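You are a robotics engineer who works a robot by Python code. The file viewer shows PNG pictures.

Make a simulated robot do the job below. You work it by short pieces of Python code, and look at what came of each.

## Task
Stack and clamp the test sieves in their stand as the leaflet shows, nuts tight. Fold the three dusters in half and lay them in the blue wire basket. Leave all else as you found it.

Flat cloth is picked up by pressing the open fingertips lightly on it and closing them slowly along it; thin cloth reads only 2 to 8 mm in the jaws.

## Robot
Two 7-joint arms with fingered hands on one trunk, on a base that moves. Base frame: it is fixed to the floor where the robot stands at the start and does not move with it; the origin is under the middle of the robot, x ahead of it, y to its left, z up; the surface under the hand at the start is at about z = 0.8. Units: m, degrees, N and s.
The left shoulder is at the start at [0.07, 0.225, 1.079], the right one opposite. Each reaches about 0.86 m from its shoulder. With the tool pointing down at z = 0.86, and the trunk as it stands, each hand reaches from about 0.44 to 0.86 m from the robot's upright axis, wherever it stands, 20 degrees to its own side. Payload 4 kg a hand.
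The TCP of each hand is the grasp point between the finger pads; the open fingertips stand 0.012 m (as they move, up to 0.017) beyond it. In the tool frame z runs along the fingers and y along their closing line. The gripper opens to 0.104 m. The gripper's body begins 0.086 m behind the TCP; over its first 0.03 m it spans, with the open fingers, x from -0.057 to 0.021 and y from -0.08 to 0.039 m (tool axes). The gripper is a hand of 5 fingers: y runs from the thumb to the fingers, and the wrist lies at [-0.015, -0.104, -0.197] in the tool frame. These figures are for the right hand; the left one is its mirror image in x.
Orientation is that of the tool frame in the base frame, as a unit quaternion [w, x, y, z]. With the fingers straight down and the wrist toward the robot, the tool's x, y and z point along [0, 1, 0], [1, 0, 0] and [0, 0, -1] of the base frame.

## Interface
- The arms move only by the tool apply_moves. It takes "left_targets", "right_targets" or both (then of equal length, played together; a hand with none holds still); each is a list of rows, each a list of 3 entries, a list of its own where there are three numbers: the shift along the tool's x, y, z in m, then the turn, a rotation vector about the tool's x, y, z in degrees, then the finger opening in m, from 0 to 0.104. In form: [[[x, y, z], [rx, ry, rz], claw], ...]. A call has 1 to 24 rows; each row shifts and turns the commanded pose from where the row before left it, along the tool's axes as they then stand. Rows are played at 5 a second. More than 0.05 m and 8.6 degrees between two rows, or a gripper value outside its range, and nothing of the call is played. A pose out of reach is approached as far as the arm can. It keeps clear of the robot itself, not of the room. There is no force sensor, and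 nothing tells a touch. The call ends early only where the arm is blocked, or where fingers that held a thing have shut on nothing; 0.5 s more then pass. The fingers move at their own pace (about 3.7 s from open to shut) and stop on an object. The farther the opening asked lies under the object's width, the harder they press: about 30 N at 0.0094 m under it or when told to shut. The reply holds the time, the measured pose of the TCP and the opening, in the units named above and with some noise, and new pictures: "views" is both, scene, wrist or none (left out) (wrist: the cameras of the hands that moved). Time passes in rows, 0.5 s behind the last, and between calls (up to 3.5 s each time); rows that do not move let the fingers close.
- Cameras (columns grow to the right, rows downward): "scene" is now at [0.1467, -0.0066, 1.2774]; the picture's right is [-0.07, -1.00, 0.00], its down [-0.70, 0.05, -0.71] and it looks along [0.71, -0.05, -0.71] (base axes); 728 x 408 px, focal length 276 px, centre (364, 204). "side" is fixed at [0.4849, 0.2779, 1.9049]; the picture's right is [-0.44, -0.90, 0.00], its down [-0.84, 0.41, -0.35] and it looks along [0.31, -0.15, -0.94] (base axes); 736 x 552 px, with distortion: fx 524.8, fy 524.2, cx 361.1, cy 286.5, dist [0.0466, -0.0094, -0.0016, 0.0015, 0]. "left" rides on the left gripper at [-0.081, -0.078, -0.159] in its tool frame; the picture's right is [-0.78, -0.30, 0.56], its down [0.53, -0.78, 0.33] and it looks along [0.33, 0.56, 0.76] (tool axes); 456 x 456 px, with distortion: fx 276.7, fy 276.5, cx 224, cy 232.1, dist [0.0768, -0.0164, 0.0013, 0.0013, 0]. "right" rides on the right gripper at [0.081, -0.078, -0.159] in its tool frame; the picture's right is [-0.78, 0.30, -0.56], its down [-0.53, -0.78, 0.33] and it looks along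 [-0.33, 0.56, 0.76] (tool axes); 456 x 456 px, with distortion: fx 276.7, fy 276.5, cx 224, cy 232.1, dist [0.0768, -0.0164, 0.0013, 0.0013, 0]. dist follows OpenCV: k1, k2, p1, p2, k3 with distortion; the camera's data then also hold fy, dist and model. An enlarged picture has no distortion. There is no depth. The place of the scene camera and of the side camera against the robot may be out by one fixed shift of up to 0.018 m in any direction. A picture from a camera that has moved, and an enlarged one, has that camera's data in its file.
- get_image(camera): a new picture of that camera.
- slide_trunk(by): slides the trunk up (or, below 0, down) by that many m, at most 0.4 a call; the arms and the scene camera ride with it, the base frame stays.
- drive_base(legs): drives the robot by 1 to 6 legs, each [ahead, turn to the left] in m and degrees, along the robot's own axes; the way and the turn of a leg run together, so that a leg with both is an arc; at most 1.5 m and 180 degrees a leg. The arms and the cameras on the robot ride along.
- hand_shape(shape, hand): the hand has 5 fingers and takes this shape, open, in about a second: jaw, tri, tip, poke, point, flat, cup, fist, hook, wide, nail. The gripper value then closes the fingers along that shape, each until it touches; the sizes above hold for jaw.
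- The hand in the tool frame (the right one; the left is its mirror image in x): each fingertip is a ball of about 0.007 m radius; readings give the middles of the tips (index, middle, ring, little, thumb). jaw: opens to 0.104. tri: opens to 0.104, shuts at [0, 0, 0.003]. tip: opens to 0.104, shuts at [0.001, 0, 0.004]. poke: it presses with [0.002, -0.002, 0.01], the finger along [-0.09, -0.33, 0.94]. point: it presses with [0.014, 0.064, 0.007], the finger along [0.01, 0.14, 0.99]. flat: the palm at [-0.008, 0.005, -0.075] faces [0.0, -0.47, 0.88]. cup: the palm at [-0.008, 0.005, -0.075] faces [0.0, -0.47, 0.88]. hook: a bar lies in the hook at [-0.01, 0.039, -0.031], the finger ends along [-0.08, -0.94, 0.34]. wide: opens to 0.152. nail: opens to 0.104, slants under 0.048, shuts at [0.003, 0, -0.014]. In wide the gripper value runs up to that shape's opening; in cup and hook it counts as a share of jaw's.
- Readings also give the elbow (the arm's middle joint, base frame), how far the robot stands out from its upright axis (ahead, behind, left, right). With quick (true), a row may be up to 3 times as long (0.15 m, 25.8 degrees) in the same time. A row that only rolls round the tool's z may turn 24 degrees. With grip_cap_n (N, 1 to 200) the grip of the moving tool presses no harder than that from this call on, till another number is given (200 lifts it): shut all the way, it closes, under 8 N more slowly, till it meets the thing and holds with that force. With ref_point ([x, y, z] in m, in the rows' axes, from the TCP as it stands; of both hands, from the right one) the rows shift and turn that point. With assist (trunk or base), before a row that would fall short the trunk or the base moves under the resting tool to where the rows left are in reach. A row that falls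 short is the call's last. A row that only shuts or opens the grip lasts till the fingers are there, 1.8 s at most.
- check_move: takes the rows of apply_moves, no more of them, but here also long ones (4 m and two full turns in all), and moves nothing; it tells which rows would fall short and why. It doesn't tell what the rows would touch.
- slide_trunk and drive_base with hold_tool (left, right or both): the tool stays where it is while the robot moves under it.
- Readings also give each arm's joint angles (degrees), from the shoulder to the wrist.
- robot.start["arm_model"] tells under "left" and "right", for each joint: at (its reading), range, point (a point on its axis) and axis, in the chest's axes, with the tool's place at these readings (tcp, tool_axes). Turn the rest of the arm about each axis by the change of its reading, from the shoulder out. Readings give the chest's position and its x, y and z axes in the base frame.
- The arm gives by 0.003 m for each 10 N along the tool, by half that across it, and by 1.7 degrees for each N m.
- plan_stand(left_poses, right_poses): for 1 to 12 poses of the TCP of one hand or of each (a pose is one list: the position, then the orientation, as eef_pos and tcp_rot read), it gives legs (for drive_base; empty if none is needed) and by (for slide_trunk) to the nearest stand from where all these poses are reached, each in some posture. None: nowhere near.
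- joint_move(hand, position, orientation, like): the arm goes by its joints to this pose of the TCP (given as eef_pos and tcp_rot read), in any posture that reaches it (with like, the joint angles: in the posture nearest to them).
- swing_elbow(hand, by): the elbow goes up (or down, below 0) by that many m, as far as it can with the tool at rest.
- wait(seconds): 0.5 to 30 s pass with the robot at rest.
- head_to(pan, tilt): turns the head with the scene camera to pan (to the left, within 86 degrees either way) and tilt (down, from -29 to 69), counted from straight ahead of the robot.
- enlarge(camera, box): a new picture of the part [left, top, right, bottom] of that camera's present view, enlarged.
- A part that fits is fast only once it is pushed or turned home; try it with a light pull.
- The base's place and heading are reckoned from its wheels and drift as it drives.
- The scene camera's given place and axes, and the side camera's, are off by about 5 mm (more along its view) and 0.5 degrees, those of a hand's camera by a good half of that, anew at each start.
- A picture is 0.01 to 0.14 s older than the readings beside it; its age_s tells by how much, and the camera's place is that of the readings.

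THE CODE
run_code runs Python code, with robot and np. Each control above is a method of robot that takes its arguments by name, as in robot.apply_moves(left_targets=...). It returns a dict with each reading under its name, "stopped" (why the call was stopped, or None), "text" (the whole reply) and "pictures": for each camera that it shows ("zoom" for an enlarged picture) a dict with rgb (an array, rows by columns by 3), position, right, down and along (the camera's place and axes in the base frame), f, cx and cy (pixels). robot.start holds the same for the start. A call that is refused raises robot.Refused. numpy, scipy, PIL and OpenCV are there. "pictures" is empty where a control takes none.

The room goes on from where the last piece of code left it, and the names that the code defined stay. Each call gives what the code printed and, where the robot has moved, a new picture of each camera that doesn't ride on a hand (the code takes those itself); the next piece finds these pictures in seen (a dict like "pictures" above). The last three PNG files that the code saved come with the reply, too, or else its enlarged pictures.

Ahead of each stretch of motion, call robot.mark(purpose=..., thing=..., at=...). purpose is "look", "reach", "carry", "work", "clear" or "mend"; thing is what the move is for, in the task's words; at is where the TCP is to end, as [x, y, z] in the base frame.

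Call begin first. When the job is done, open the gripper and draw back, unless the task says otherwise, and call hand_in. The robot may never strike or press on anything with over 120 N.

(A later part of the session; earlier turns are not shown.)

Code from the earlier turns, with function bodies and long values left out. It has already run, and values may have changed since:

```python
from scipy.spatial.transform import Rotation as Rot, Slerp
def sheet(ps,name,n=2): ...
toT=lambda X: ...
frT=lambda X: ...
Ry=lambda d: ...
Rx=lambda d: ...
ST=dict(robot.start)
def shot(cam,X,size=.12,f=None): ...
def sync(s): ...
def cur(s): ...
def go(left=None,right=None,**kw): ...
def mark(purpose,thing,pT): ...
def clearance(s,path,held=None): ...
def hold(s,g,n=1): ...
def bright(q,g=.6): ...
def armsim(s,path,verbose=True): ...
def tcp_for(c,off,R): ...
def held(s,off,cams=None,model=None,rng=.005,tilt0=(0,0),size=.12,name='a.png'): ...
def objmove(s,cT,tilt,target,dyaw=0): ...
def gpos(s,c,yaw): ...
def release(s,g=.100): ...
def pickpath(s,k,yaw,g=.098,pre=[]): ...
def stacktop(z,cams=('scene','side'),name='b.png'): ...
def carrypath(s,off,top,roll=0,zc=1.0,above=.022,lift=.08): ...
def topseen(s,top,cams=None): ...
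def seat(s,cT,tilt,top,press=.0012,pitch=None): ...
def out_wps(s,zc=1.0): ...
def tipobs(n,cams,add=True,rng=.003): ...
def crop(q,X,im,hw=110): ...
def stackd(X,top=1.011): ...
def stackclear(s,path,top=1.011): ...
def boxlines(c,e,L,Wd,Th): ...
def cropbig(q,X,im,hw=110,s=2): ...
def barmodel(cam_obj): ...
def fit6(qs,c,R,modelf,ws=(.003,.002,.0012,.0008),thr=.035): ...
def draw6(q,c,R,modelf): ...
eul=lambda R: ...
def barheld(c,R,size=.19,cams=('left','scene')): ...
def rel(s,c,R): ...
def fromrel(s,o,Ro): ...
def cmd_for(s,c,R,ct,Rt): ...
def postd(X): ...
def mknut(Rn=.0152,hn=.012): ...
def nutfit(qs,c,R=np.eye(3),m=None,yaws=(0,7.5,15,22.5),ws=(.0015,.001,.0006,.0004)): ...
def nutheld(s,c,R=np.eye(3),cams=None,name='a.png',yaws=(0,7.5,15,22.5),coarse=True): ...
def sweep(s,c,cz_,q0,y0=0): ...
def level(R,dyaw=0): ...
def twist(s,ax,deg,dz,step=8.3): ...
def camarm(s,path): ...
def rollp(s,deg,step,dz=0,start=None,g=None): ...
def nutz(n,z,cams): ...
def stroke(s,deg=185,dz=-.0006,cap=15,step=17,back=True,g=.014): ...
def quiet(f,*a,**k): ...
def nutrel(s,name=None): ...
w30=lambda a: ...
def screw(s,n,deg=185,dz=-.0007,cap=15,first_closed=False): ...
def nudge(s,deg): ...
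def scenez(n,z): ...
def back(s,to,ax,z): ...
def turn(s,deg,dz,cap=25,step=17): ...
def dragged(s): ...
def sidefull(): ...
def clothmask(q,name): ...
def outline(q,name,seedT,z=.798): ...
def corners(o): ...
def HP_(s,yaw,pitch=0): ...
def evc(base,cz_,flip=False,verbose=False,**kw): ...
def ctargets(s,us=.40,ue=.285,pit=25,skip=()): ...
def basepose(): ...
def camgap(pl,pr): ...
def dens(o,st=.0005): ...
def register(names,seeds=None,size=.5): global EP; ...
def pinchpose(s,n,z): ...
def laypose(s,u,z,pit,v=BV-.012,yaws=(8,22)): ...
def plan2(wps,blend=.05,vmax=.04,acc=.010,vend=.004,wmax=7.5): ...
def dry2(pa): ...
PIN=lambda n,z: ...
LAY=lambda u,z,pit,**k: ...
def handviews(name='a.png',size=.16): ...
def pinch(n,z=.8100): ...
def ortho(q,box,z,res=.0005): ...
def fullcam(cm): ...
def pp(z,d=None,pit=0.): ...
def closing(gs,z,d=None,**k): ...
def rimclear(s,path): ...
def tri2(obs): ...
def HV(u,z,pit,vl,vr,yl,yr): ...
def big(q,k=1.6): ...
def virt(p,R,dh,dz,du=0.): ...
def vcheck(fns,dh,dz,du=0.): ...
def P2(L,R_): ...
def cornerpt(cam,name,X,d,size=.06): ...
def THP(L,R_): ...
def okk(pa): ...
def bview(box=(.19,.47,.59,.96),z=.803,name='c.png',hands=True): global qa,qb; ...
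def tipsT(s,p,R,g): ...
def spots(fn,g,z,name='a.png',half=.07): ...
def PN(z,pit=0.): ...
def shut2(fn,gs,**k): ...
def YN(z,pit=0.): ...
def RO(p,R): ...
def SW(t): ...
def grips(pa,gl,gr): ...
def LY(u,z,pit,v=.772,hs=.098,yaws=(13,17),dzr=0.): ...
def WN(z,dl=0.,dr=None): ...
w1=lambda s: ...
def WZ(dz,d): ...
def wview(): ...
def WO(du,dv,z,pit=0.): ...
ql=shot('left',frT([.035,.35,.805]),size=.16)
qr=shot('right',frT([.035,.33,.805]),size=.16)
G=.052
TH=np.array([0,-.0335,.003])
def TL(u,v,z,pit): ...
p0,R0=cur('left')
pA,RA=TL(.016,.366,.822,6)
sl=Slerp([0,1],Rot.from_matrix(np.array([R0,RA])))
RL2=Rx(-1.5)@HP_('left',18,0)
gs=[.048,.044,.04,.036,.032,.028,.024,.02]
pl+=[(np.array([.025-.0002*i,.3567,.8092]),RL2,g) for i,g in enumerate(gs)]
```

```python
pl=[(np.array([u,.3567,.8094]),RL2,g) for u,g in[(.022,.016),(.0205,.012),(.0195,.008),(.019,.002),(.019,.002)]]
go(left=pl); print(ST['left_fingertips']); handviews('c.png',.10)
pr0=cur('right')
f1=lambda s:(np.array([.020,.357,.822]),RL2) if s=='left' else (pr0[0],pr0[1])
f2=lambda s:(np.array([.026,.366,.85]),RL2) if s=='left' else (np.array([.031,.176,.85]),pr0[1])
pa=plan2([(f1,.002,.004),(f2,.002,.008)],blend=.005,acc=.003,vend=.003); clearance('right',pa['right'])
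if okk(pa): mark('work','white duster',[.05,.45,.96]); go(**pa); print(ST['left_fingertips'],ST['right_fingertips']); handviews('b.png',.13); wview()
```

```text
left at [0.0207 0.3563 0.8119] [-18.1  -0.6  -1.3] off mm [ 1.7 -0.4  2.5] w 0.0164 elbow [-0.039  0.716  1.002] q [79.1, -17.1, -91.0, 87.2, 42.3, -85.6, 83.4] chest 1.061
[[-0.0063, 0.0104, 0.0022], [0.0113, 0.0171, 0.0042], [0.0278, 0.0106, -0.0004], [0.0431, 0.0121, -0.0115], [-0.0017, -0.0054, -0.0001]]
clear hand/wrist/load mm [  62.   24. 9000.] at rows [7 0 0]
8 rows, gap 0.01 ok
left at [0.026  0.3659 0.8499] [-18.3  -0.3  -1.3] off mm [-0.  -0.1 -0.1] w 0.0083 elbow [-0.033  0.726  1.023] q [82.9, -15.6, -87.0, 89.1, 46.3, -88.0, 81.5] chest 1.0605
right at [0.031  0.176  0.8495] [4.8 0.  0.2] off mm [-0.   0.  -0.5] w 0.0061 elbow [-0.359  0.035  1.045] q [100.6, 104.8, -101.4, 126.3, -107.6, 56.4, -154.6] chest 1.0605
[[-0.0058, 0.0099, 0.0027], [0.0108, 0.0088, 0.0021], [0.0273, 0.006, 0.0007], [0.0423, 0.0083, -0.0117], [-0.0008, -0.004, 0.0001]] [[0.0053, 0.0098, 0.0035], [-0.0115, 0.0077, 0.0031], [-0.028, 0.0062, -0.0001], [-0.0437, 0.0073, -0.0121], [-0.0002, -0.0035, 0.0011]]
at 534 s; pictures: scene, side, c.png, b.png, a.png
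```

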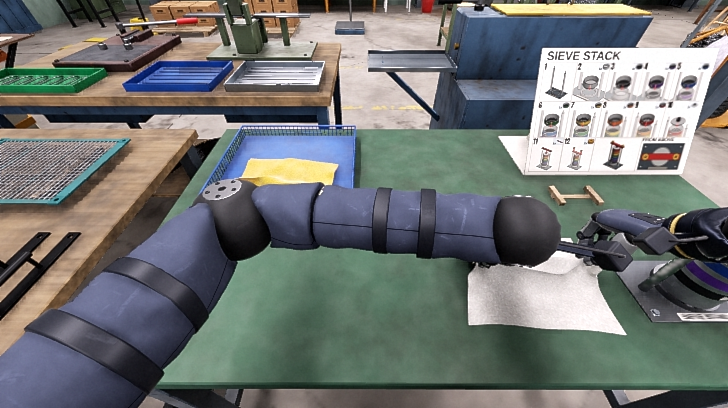

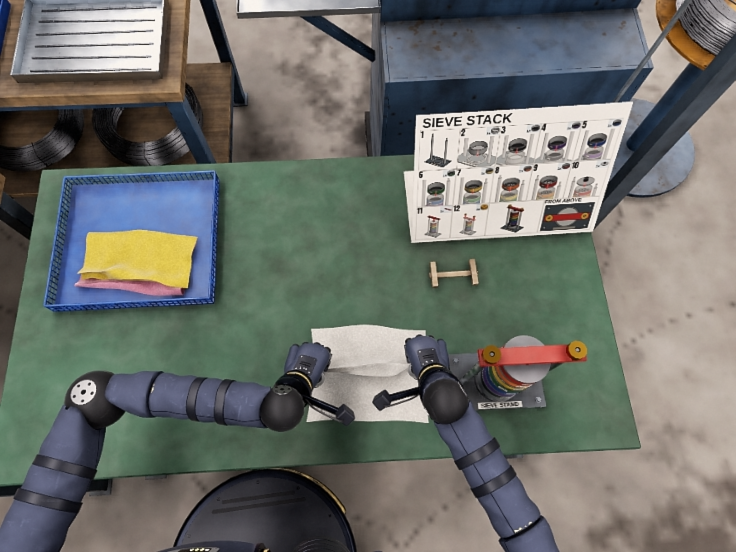

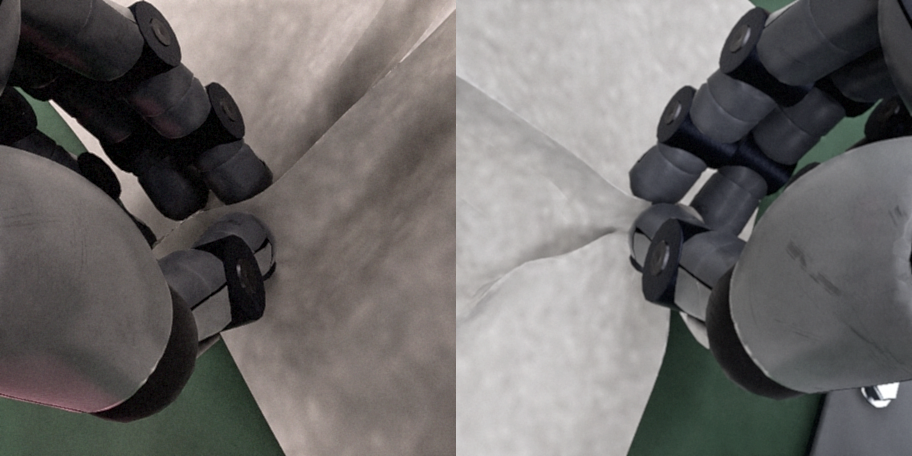

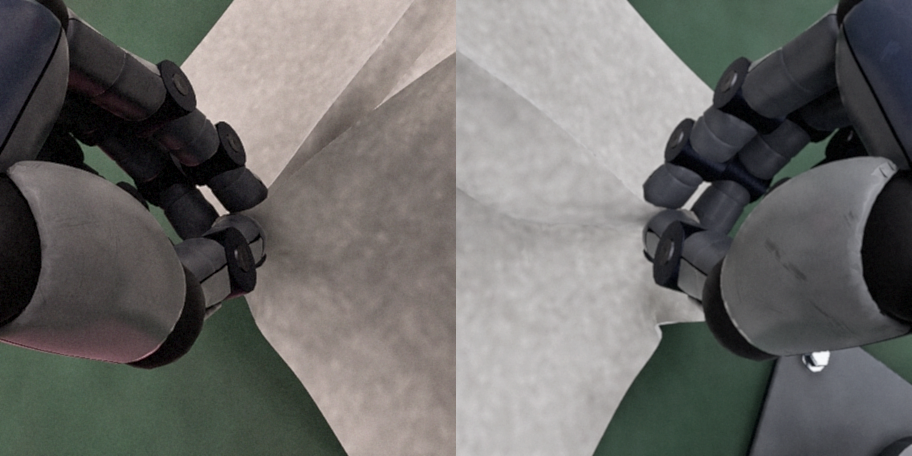

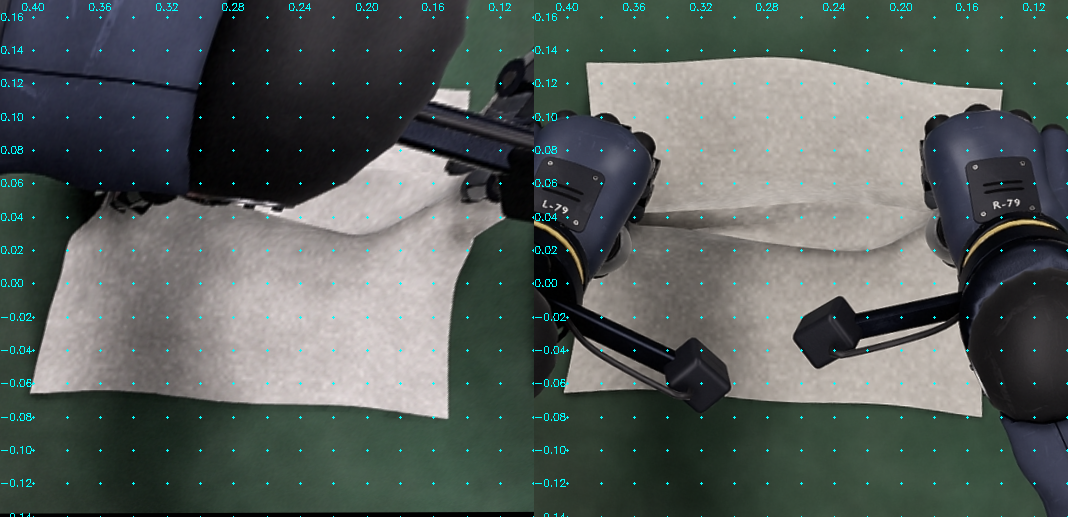

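```python
l1=P2((.036,.395,.905,18,3),(.039,.206,.905,9,3)); l2=P2((.06,.47,.965,17,8),(.06,.282,.965,14,8)); l3=P2((.09,.54,.98,17,11),(.09,.352,.98,15,11))
pa=plan2([(l1,.002,.014),(l2,.002,.02),(l3,.002,.02)],blend=[.03,.04],acc=.004,vend=.003); clearance('right',pa['right']); armsim('right',pa['right'])
if okk(pa):
    go(**pa)
    X=frT(np.array([.09,.445,.92])); qa=shot('scene',X,size=.2); qb=shot('side',X,size=.3)
    sheet([bright(qa,1.),bright(qb,1.)],'a.png',2); handviews('b.png',.13)
```

```text
clear hand/wrist/load mm [  48.   32. 9000.] at rows [3 0 0]
forearm clear mm 38.0 row 0 joint margin 11.0 err 0.0 lowest elbow 1.045 end q [ 109.   76.  -90.  132. -111.   69. -131.] elbow [-0.206  0.053  1.092]
17 rows, gap 0.009 ok
left at [0.0898 0.5397 0.9796] [-17.4 -10.1   3. ] off mm [-0.2 -0.3 -0.4] w 0.0083 elbow [-0.037  0.895  1.128] q [101.6, 14.1, -83.7, 111.2, 57.3, -85.7, 76.1] chest 1.0604
right at [0.0893 0.353  0.9802] [ 15.2 -10.6  -2.8] off mm [-0.7  1.   0.2] w 0.0061 elbow [-0.205  0.054  1.091] q [108.4, 76.4, -89.0, 132.3, -110.5, 69.8, -131.3] chest 1.0604
at 539 s; pictures: scene, side, a.png, b.png
```

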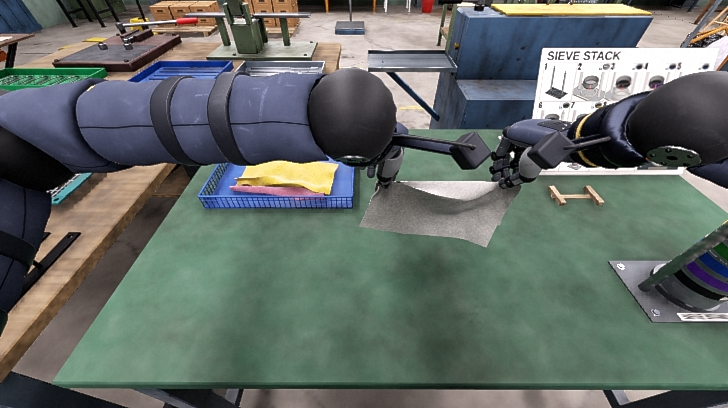

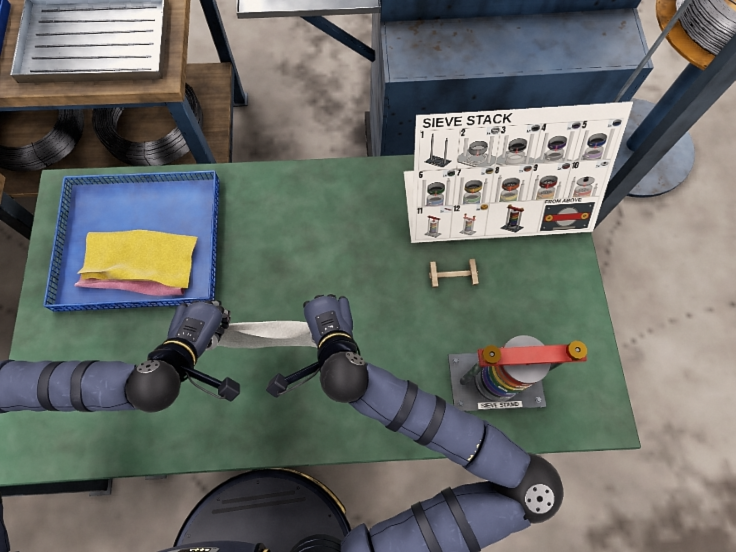

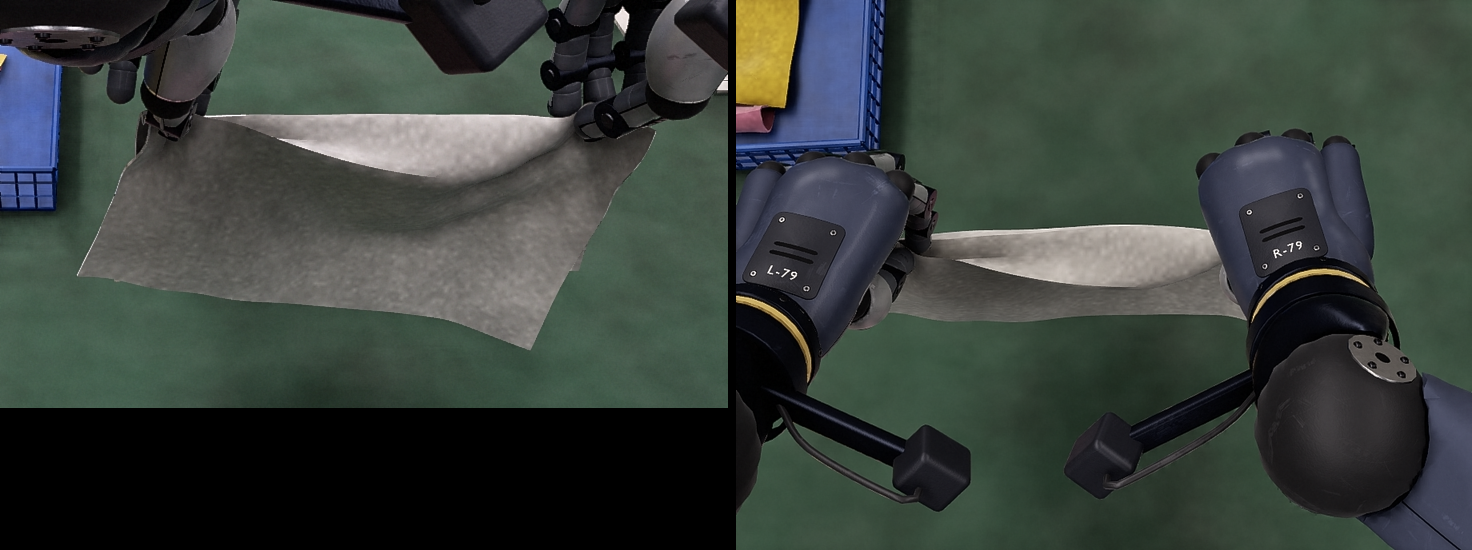

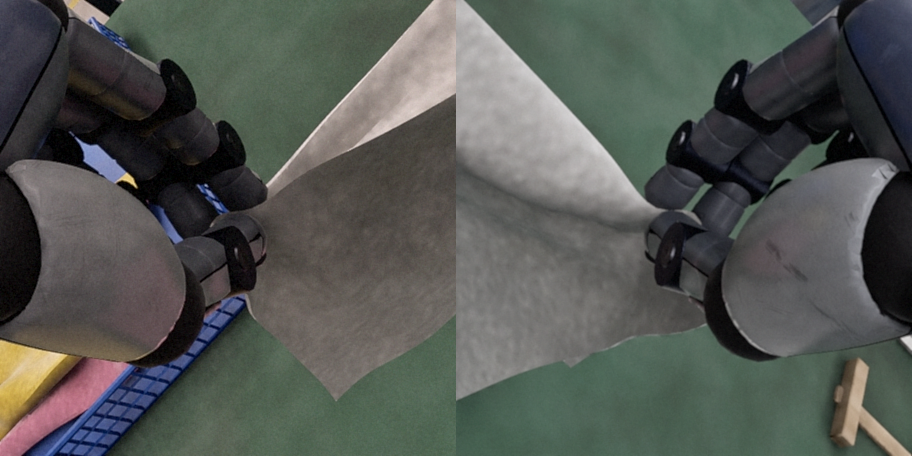

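```python
qa=shot('scene',frT([.085,.445,.90]),size=.17); ql=shot('left',frT([.085,.50,.88]),size=.22); qr=shot('right',frT([.085,.37,.88]),size=.22)
sheet([big(bright(qa,.8),2)],'a.png',1); sheet([big(bright(q,.8),1.6) for q in(ql,qr)],'b.png',2)
```

```text
at 539 s; pictures: a.png, b.png
```

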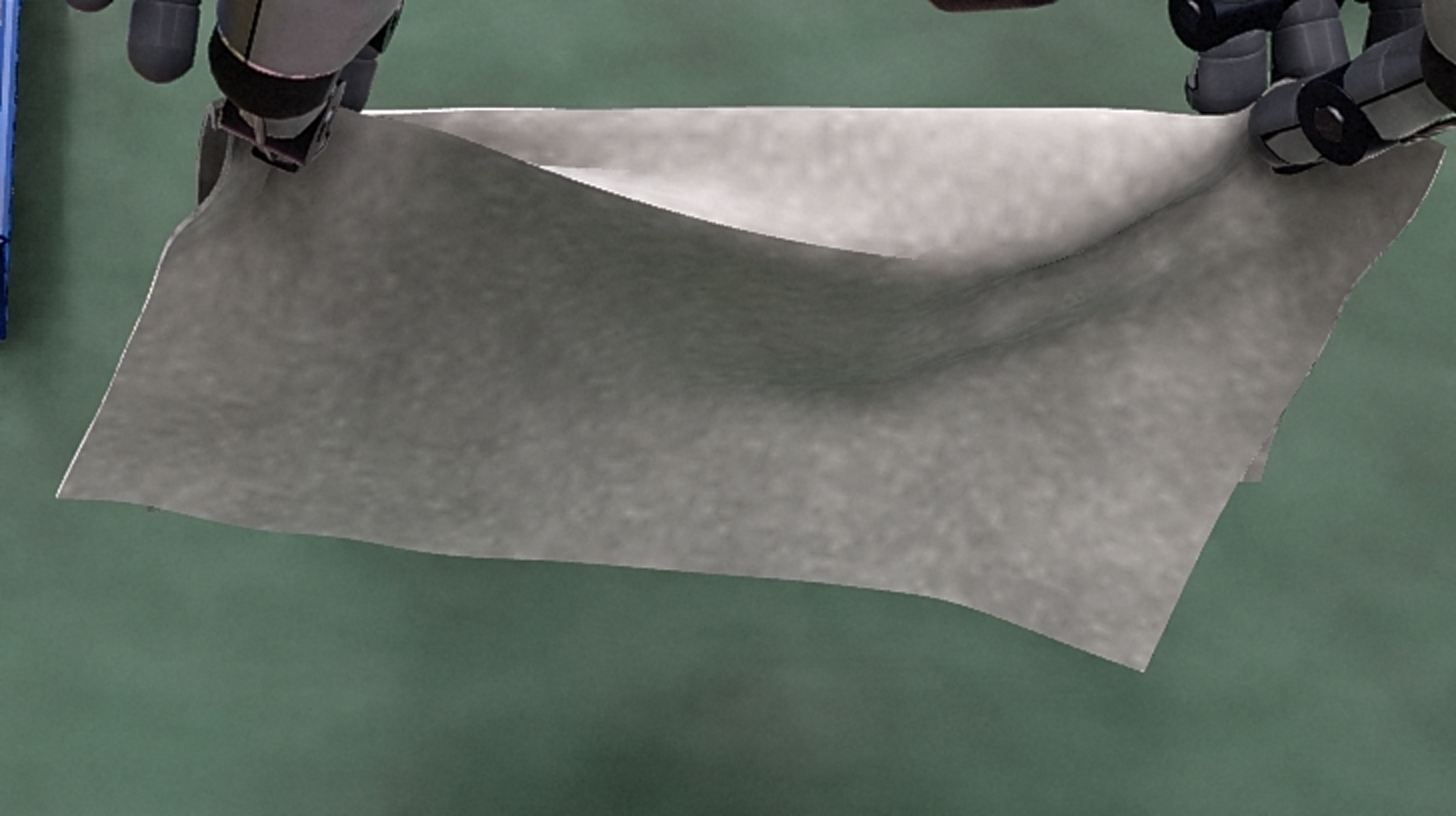

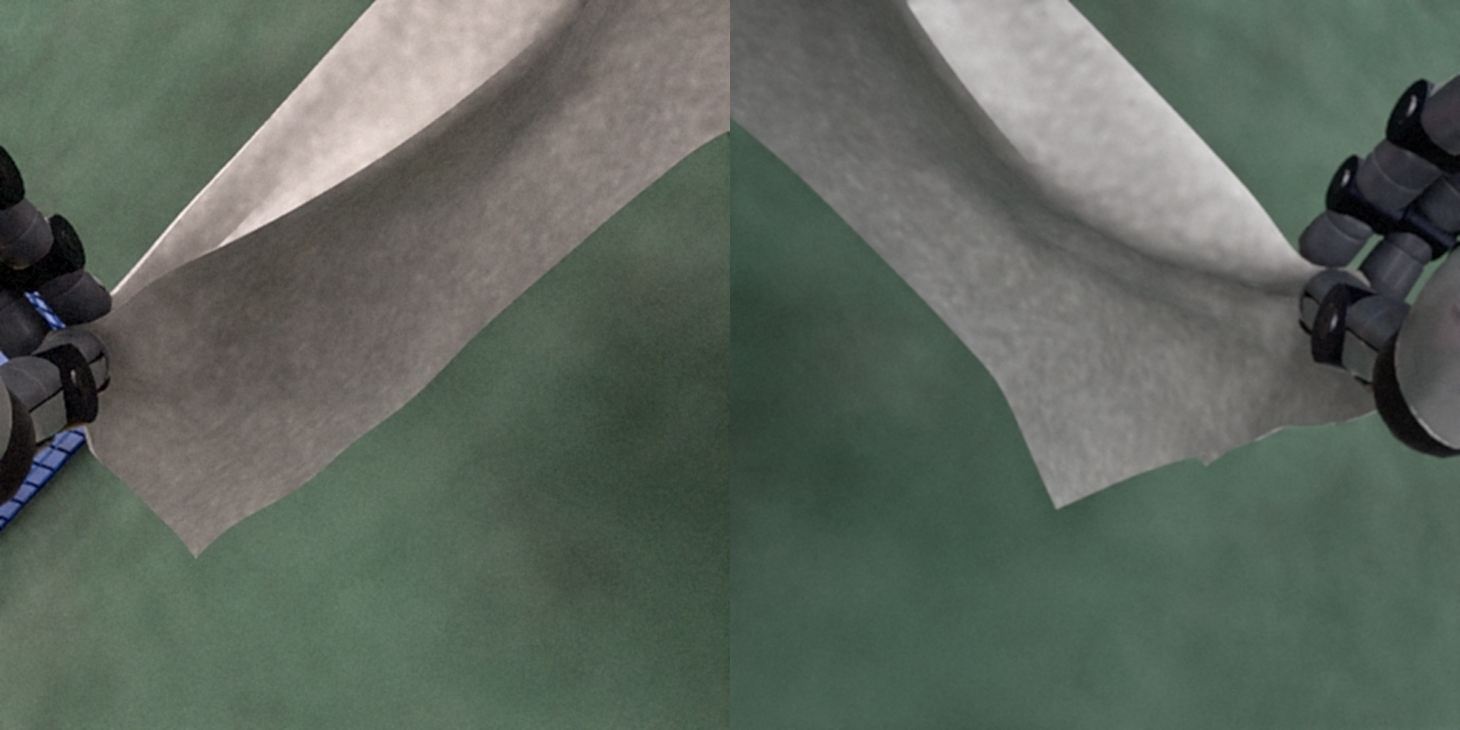

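```python
NL=tri2([(qa,(57/2,497/2)),(ql,(196/1.6,557/1.6))]); NR=tri2([(qa,(1144/2,671/2)),(qr,((1057-730)/1.6,508/1.6))]); FR=tri2([(qa,(1262/2,482/2)),(qr,((1207-730)/1.6,465/1.6))])
print('NL',NL,'\nNR',NR,'\nFR',FR)
def atu(q,uv,u):
    d=np.array(q['along'])+np.array(q['right'])*(uv[0]-q['cx'])/q['f']+np.array(q['down'])*(uv[1]-q['cy'])/q['f']; p0=toT(q['position']); d=toT(q['position']+d)-p0; return (p0+d*(u-p0[0])/d[0]).round(3)
for u in(.085,.095,.105): print('FL',atu(qa,(150/2,510/2),u),'crease end',atu(qa,(1444/2,148/2),u))
```

```text
NL (array([0.092, 0.586, 0.862]), [0.0001, 0.0001]) 
NR (array([0.071, 0.34 , 0.827]), [0.0004, 0.0004]) 
FR (array([0.098, 0.316, 0.861]), [0.0005, 0.0005])
FL [0.085 0.566 0.866] crease end [0.085 0.325 0.972]
FL [0.095 0.565 0.854] crease end [0.095 0.317 0.963]
FL [0.105 0.565 0.842] crease end [0.105 0.31  0.955]
at 539 s; pictures: none, as the robot has not moved
```

```python
def LW(u,z,pit,v=.76,du=.0,dzr=0.,yaws=(17,16),hs=.094):
    return lambda s:(np.array([u+(du if s=='left' else -du),v+(hs if s=='left' else -hs),z+(dzr if s=='right' else 0)]),HP_(s,yaws[0 if s=='left' else 1],pit))
pa=plan2([(LW(.20,1.005,19,.66),.002,.028),(LW(.34,1.005,26,.755,.003,.005),.002,.028),(LW(.432,.995,31,.76,.006,.008),.002,.02),(LW(.44,.958,31,.76,.006,.012),.002,.012)],blend=[.08,.05,.022],acc=.005); armsim('right',pa['right'])
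if okk(pa):
    mark('carry','white duster',[.29,.854,.845]); go(**pa); bview((.22,.50,.59,.96),.86)
```

```text
forearm clear mm 60.0 row 25 joint margin 12.0 err 0.0 lowest elbow 1.082 end q [  94.   -5.  -94.   32. -134.   38. -133.] elbow [0.003 0.434 1.082]
26 rows, gap 0.016 ok
left at [0.4473 0.8535 0.9562] [-19.4 -29.3   9.7] off mm [ 1.3 -0.5 -1.8] w 0.0081 elbow [-0.043  0.934  1.05 ] q [87.2, 21.2, -75.3, 36.5, 78.9, -29.0, -10.9] chest 1.0601
right at [0.4341 0.6667 0.9696] [ 18.6 -29.7  -9.6] off mm [ 0.1  0.7 -0.4] w 0.0061 elbow [0.003 0.435 1.083] q [94.3, -5.2, -95.0, 32.1, -133.2, 38.1, -132.9] chest 1.0601
at 547 s; pictures: scene, side, c.png, b.png
```

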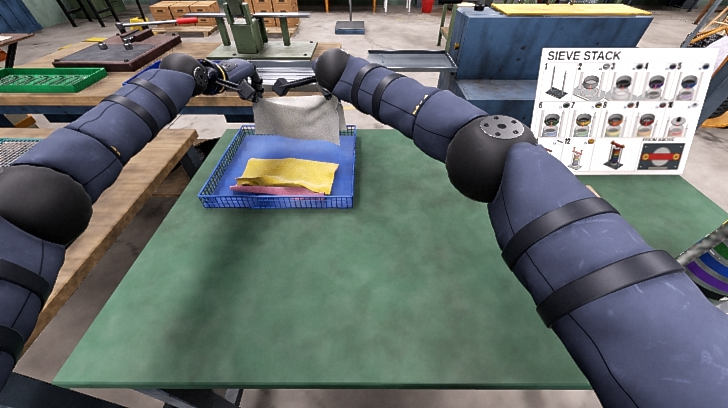

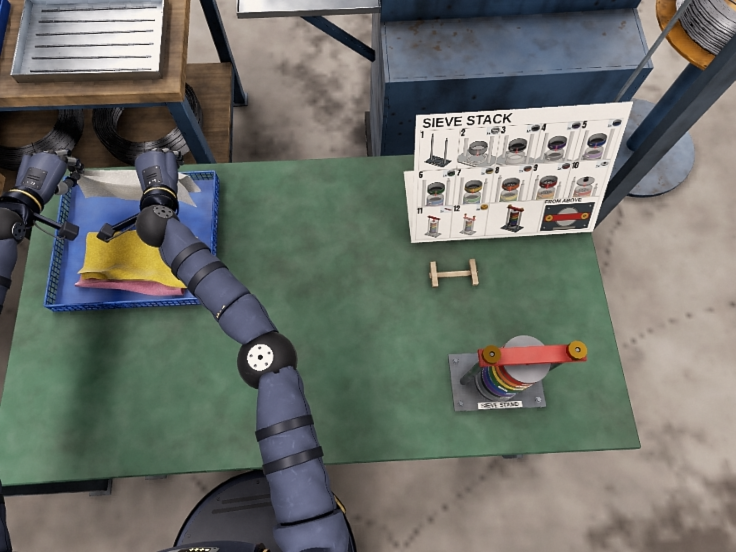

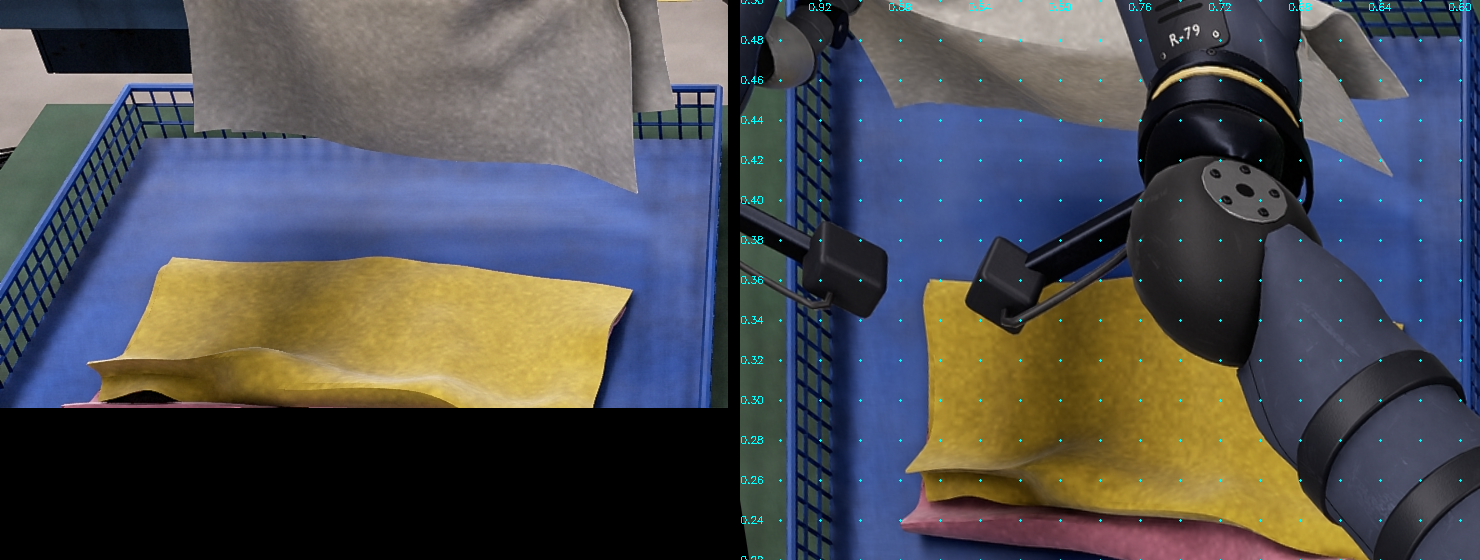

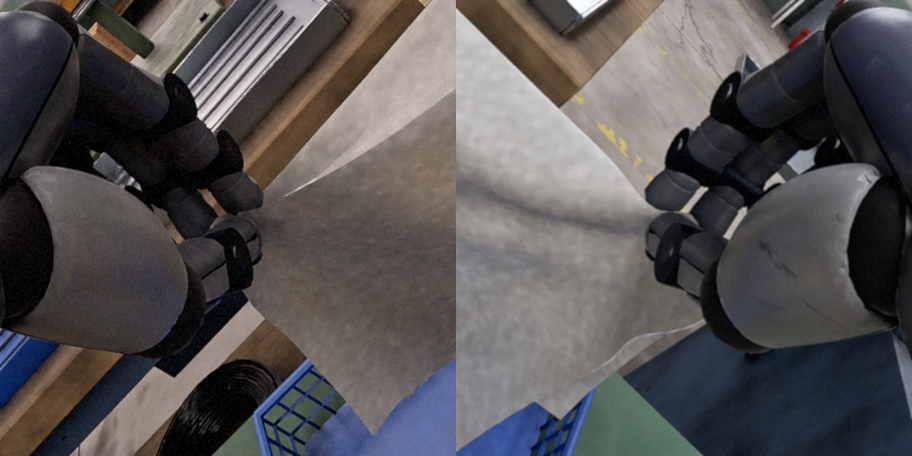

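```python
def LW2(ul,zl,ur,zr,pit): return P2((ul,.856,zl,17,pit),(ur,.668,zr,16,pit))
pb=plan2([(LW2(.44,.935,.425,.953,30),.002,.009),(LW2(.386,.903,.366,.917,25),.002,.012),(LW2(.332,.87,.307,.877,18),.002,.012),(LW2(.295,.846,.268,.842,14),.002,.01)],blend=[.008,.03,.03],acc=.005)
if okk(pb): go(**pb); bview(z=.81)
```

```text
21 rows, gap 0.02 ok
left at [0.2962 0.8554 0.8451] [-17.6 -13.4   4.1] off mm [ 1.2 -0.6 -0.9] w 0.0049 elbow [-0.119  1.046  1.027] q [81.9, 44.6, -85.4, 80.2, 63.1, -40.9, 23.2] chest 1.06
right at [0.2677 0.6686 0.8417] [ 16.3 -13.6  -4. ] off mm [-0.3  0.6 -0.3] w 0.0061 elbow [0.011 0.341 1.057] q [89.9, 11.2, -99.0, 79.2, -138.2, 61.0, -108.0] chest 1.06
at 551 s; pictures: scene, side, c.png, b.png
```

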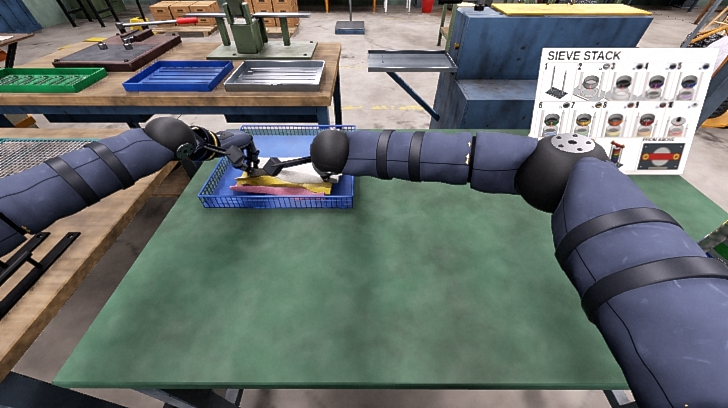

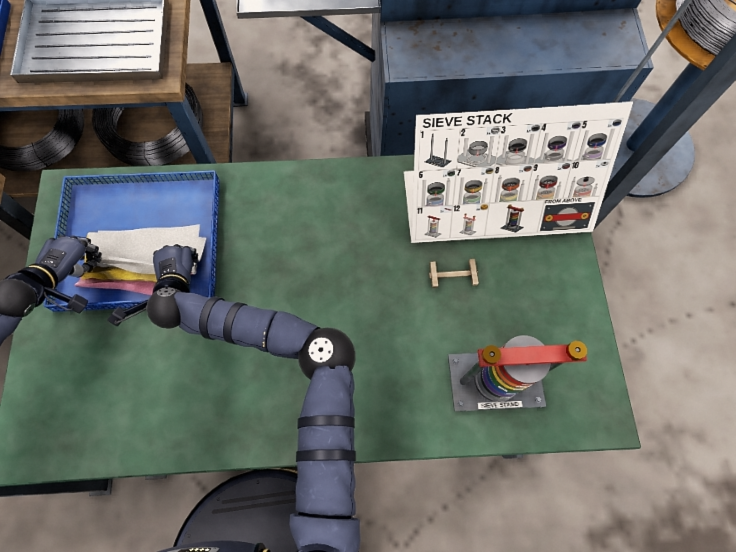

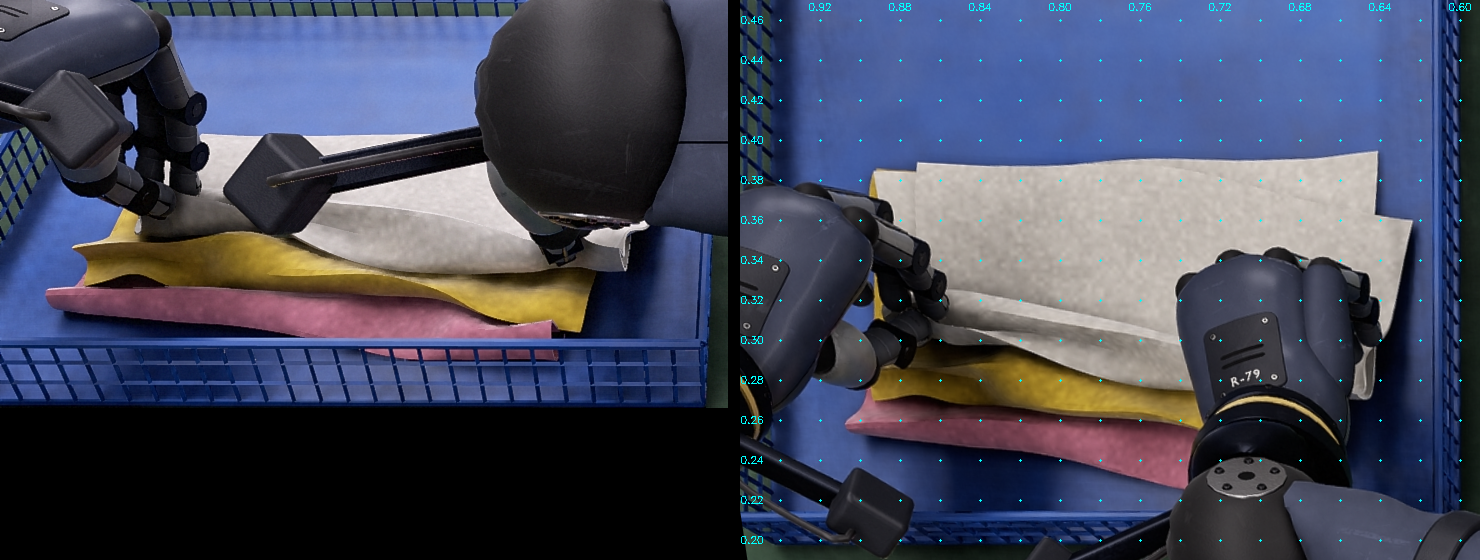

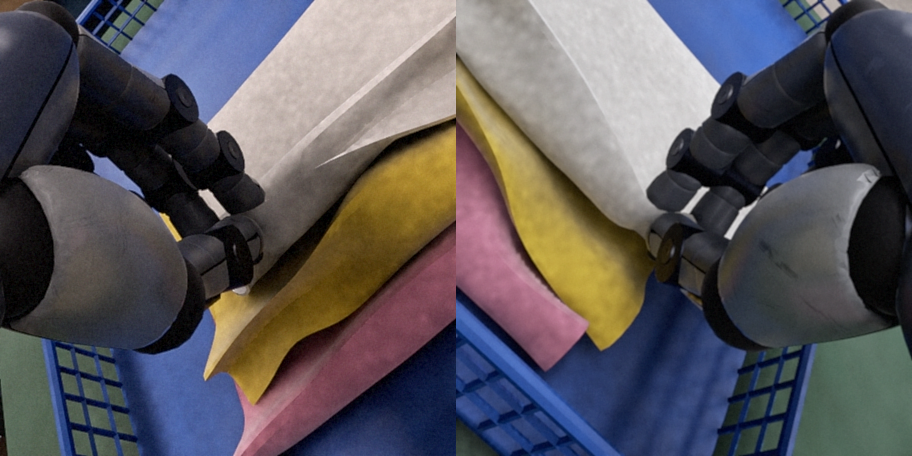

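```python
mark('clear','white duster',[.25,.87,.89])
go(**{s:[(*LW2(.294,.846,.267,.842,14)(s),.016),(*LW2(.29,.847,.263,.843,14)(s),.028)] for s in('left','right')})
pa=plan2([(LW2(.265,.852,.24,.852,12),.032,.008),(P2((.245,.875,.895,17,10),(.225,.655,.895,16,10)),.05,.012)],blend=[.012],acc=.005)
if okk(pa): go(**pa); bview(z=.815)
```

```text
left at [0.291  0.8557 0.8459] [-17.6 -13.4   4. ] off mm [ 1.  -0.3 -1.1] w 0.0275 elbow [-0.122  1.049  1.027] q [81.9, 45.4, -85.3, 81.7, 62.4, -41.2, 24.1] chest 1.06
right at [0.2625 0.6688 0.843 ] [ 16.4 -13.7  -4.1] off mm [-0.5  0.8  0. ] w 0.0299 elbow [0.011 0.339 1.058] q [90.1, 11.5, -99.0, 80.5, -138.4, 61.8, -107.4] chest 1.06
9 rows, gap 0.022 ok
left at [0.2463 0.8745 0.8941] [-17.3  -9.6   2.9] off mm [ 1.3 -0.5 -0.9] w 0.0484 elbow [-0.151  1.075  1.054] q [87.4, 52.4, -84.4, 90.2, 69.8, -50.1, 22.1] chest 1.0615
right at [0.224  0.656  0.8946] [16.2 -9.6 -2.9] off mm [-1.   1.  -0.4] w 0.0499 elbow [0.007 0.316 1.091] q [95.6, 15.6, -95.5, 89.5, -129.4, 68.7, -109.2] chest 1.0615
at 555 s; pictures: scene, side, c.png, b.png
```

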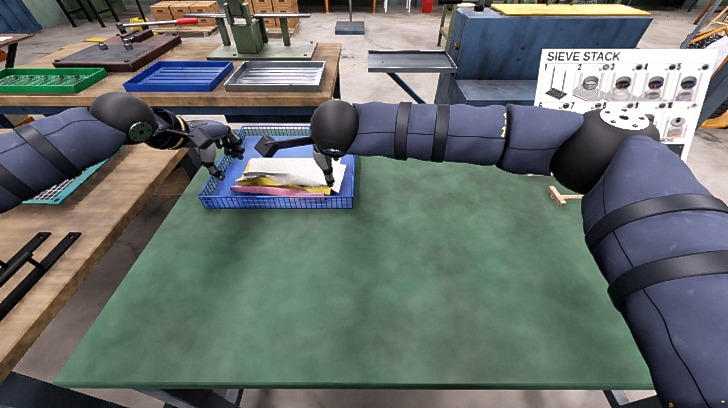

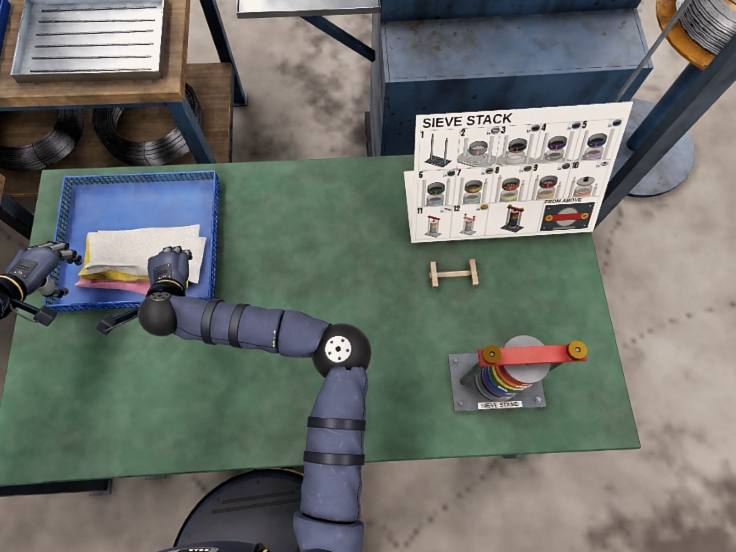

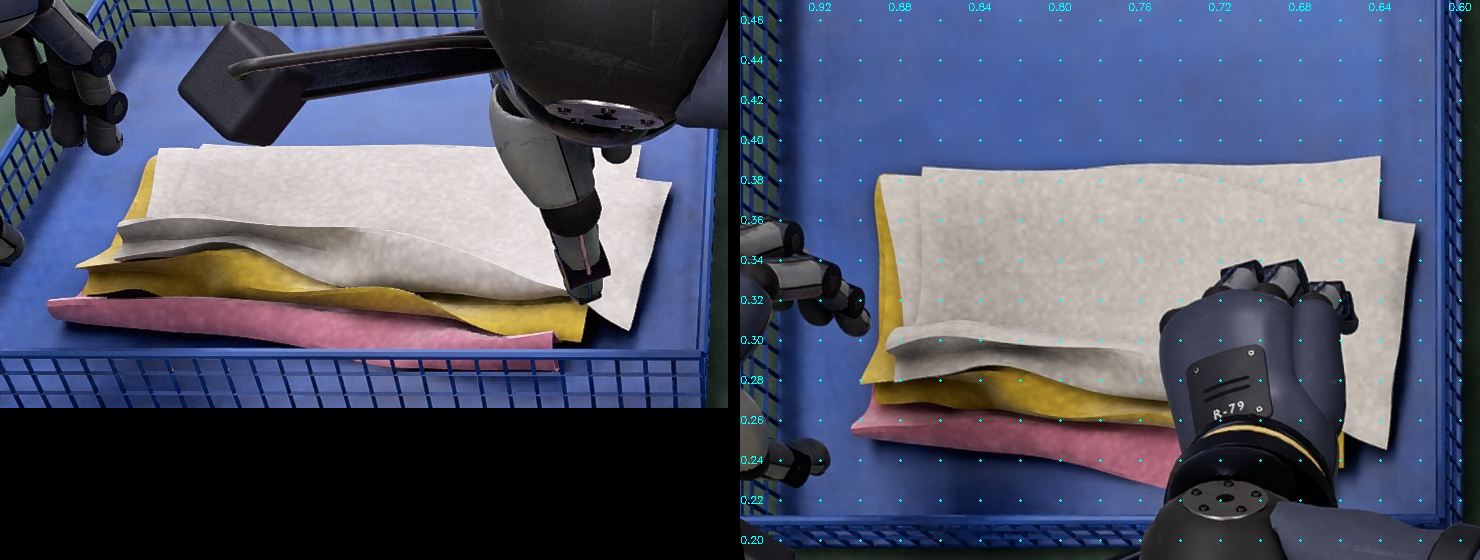

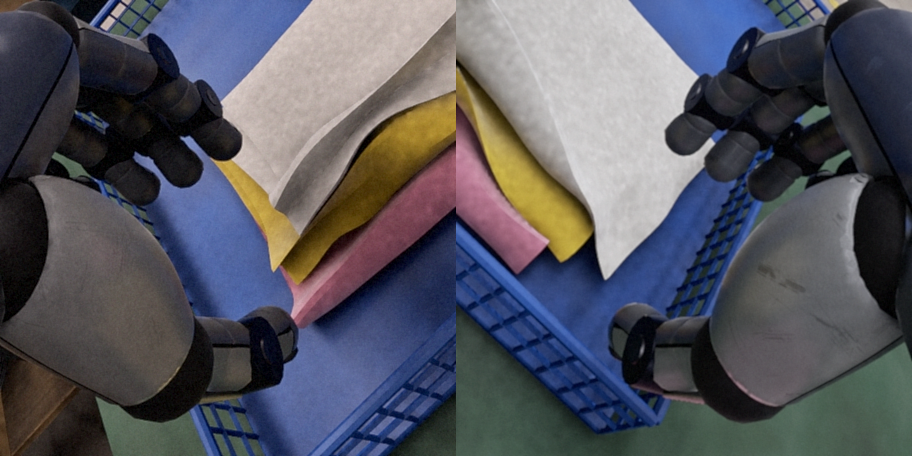

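```python
G=.07; TH=np.array([0,-.0425,.003]); L0=cur('left')
def TR_(u,v,z,toe,pit):
    R=HP_('right',toe,pit); return RO(np.array([u,v,z])-R@TH,R)
zr=.8150
pa=plan2([(TR_(.335,.644,.86,24,16),G,.022),(TR_(.343,.642,.828,24,18),G,.009),(TR_(.343,.642,zr,24,18),G,.004),(TR_(.363,.645,zr,24,21),G,.005),(TR_(.377,.657,zr,24,23),G,.005)],blend=[.03,.004,.001,.008],acc=.005,vend=.003)
print(rimclear('right',pa['right']),[tipsT('right',p,R,G).round(3) for p,R,g in pa['right'][-9::8]])
if okk(pa): mark('work','white duster',pa['right'][-1][0]); go(right=pa['right']); bview(z=.81)
```

```text
(np.float64(0.014), 18) [array([[0.414, 0.682, 0.838],
       [0.421, 0.666, 0.841],
       [0.426, 0.651, 0.847],
       [0.343, 0.642, 0.816]]), array([[0.446, 0.697, 0.843],
       [0.453, 0.681, 0.846],
       [0.457, 0.666, 0.852],
       [0.377, 0.657, 0.815]])]
24 rows, gap 0.051 ok
right at [0.411  0.6747 0.833 ] [ 26.2 -20.9  -9.9] off mm [-0.6  0.4  0.1] w 0.0689 elbow [0.    0.441 1.025] q [84.0, -6.3, -97.8, 28.5, -125.6, 30.5, -144.1] chest 1.0615
at 560 s; pictures: scene, side, c.png, b.png
```

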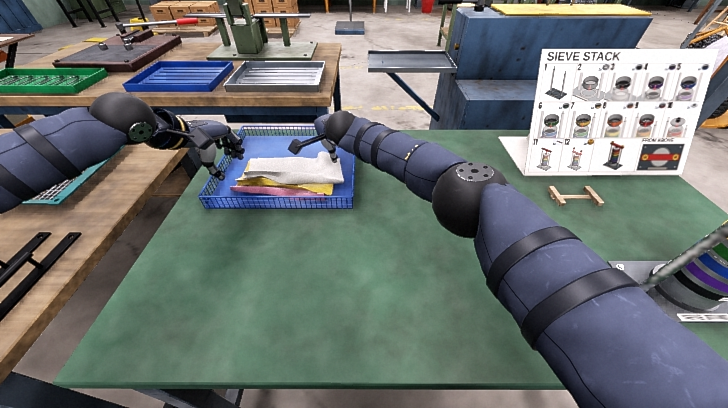

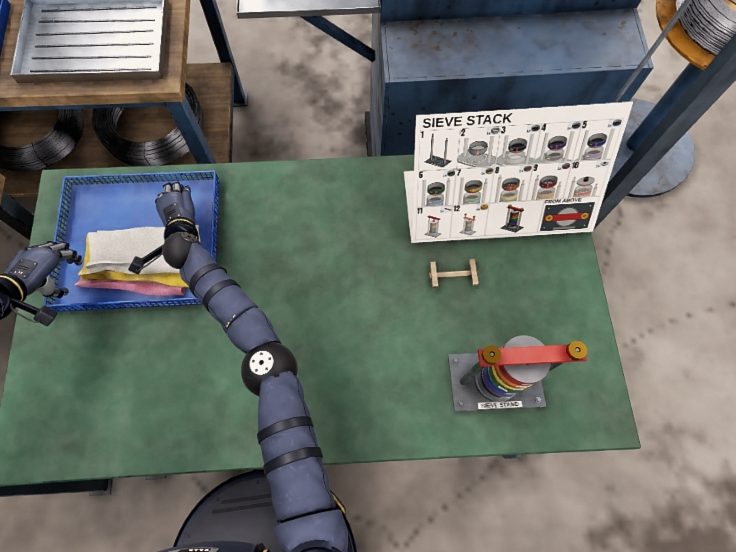

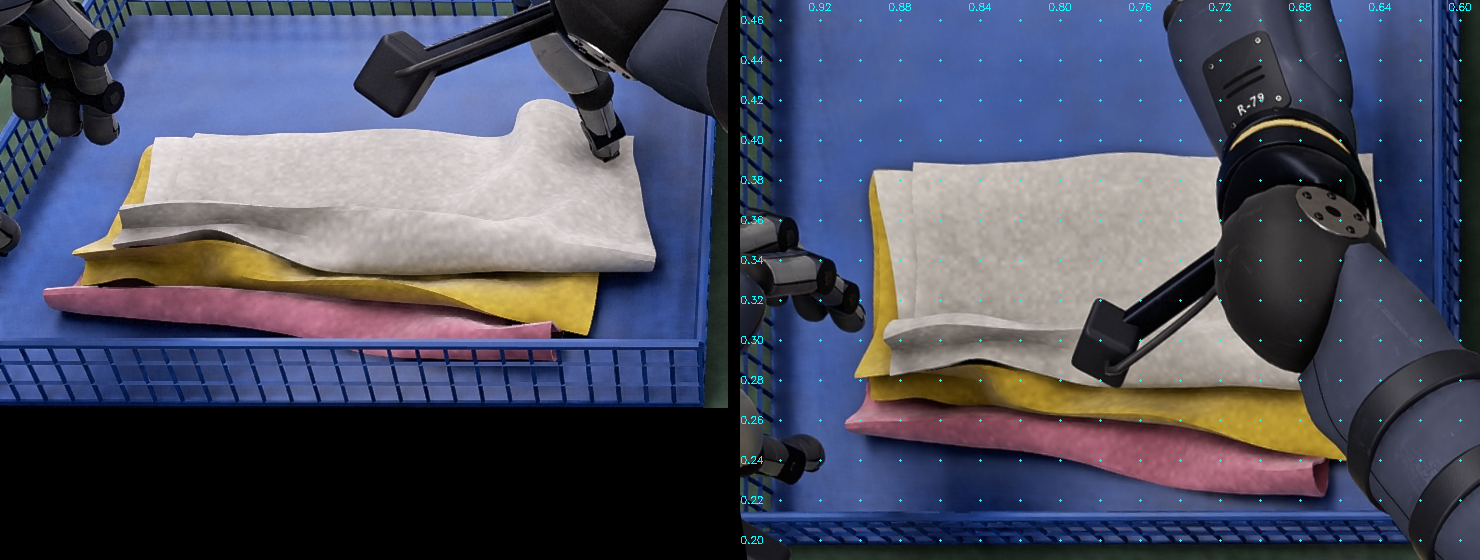

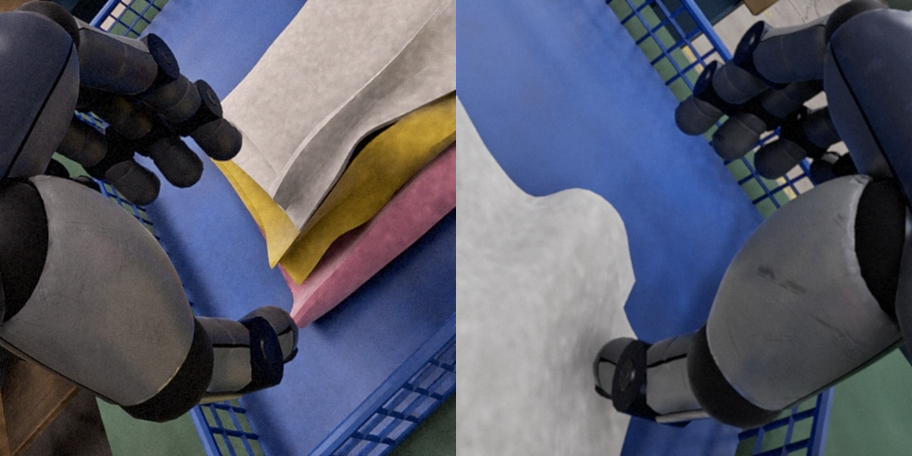

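```python
za=shot('scene',frT([.34,.87,.82]),size=.07); zb=shot('side',frT([.34,.87,.82]),size=.12); zl_=shot('left',frT([.34,.86,.82]),size=.16)
sheet([bright(za,1.3),bright(zb,1.3)],'a.png',2); sheet([big(bright(zl_,1.1),1.6)],'b.png',1)
```

```text
at 560 s; pictures: a.png, b.png
```

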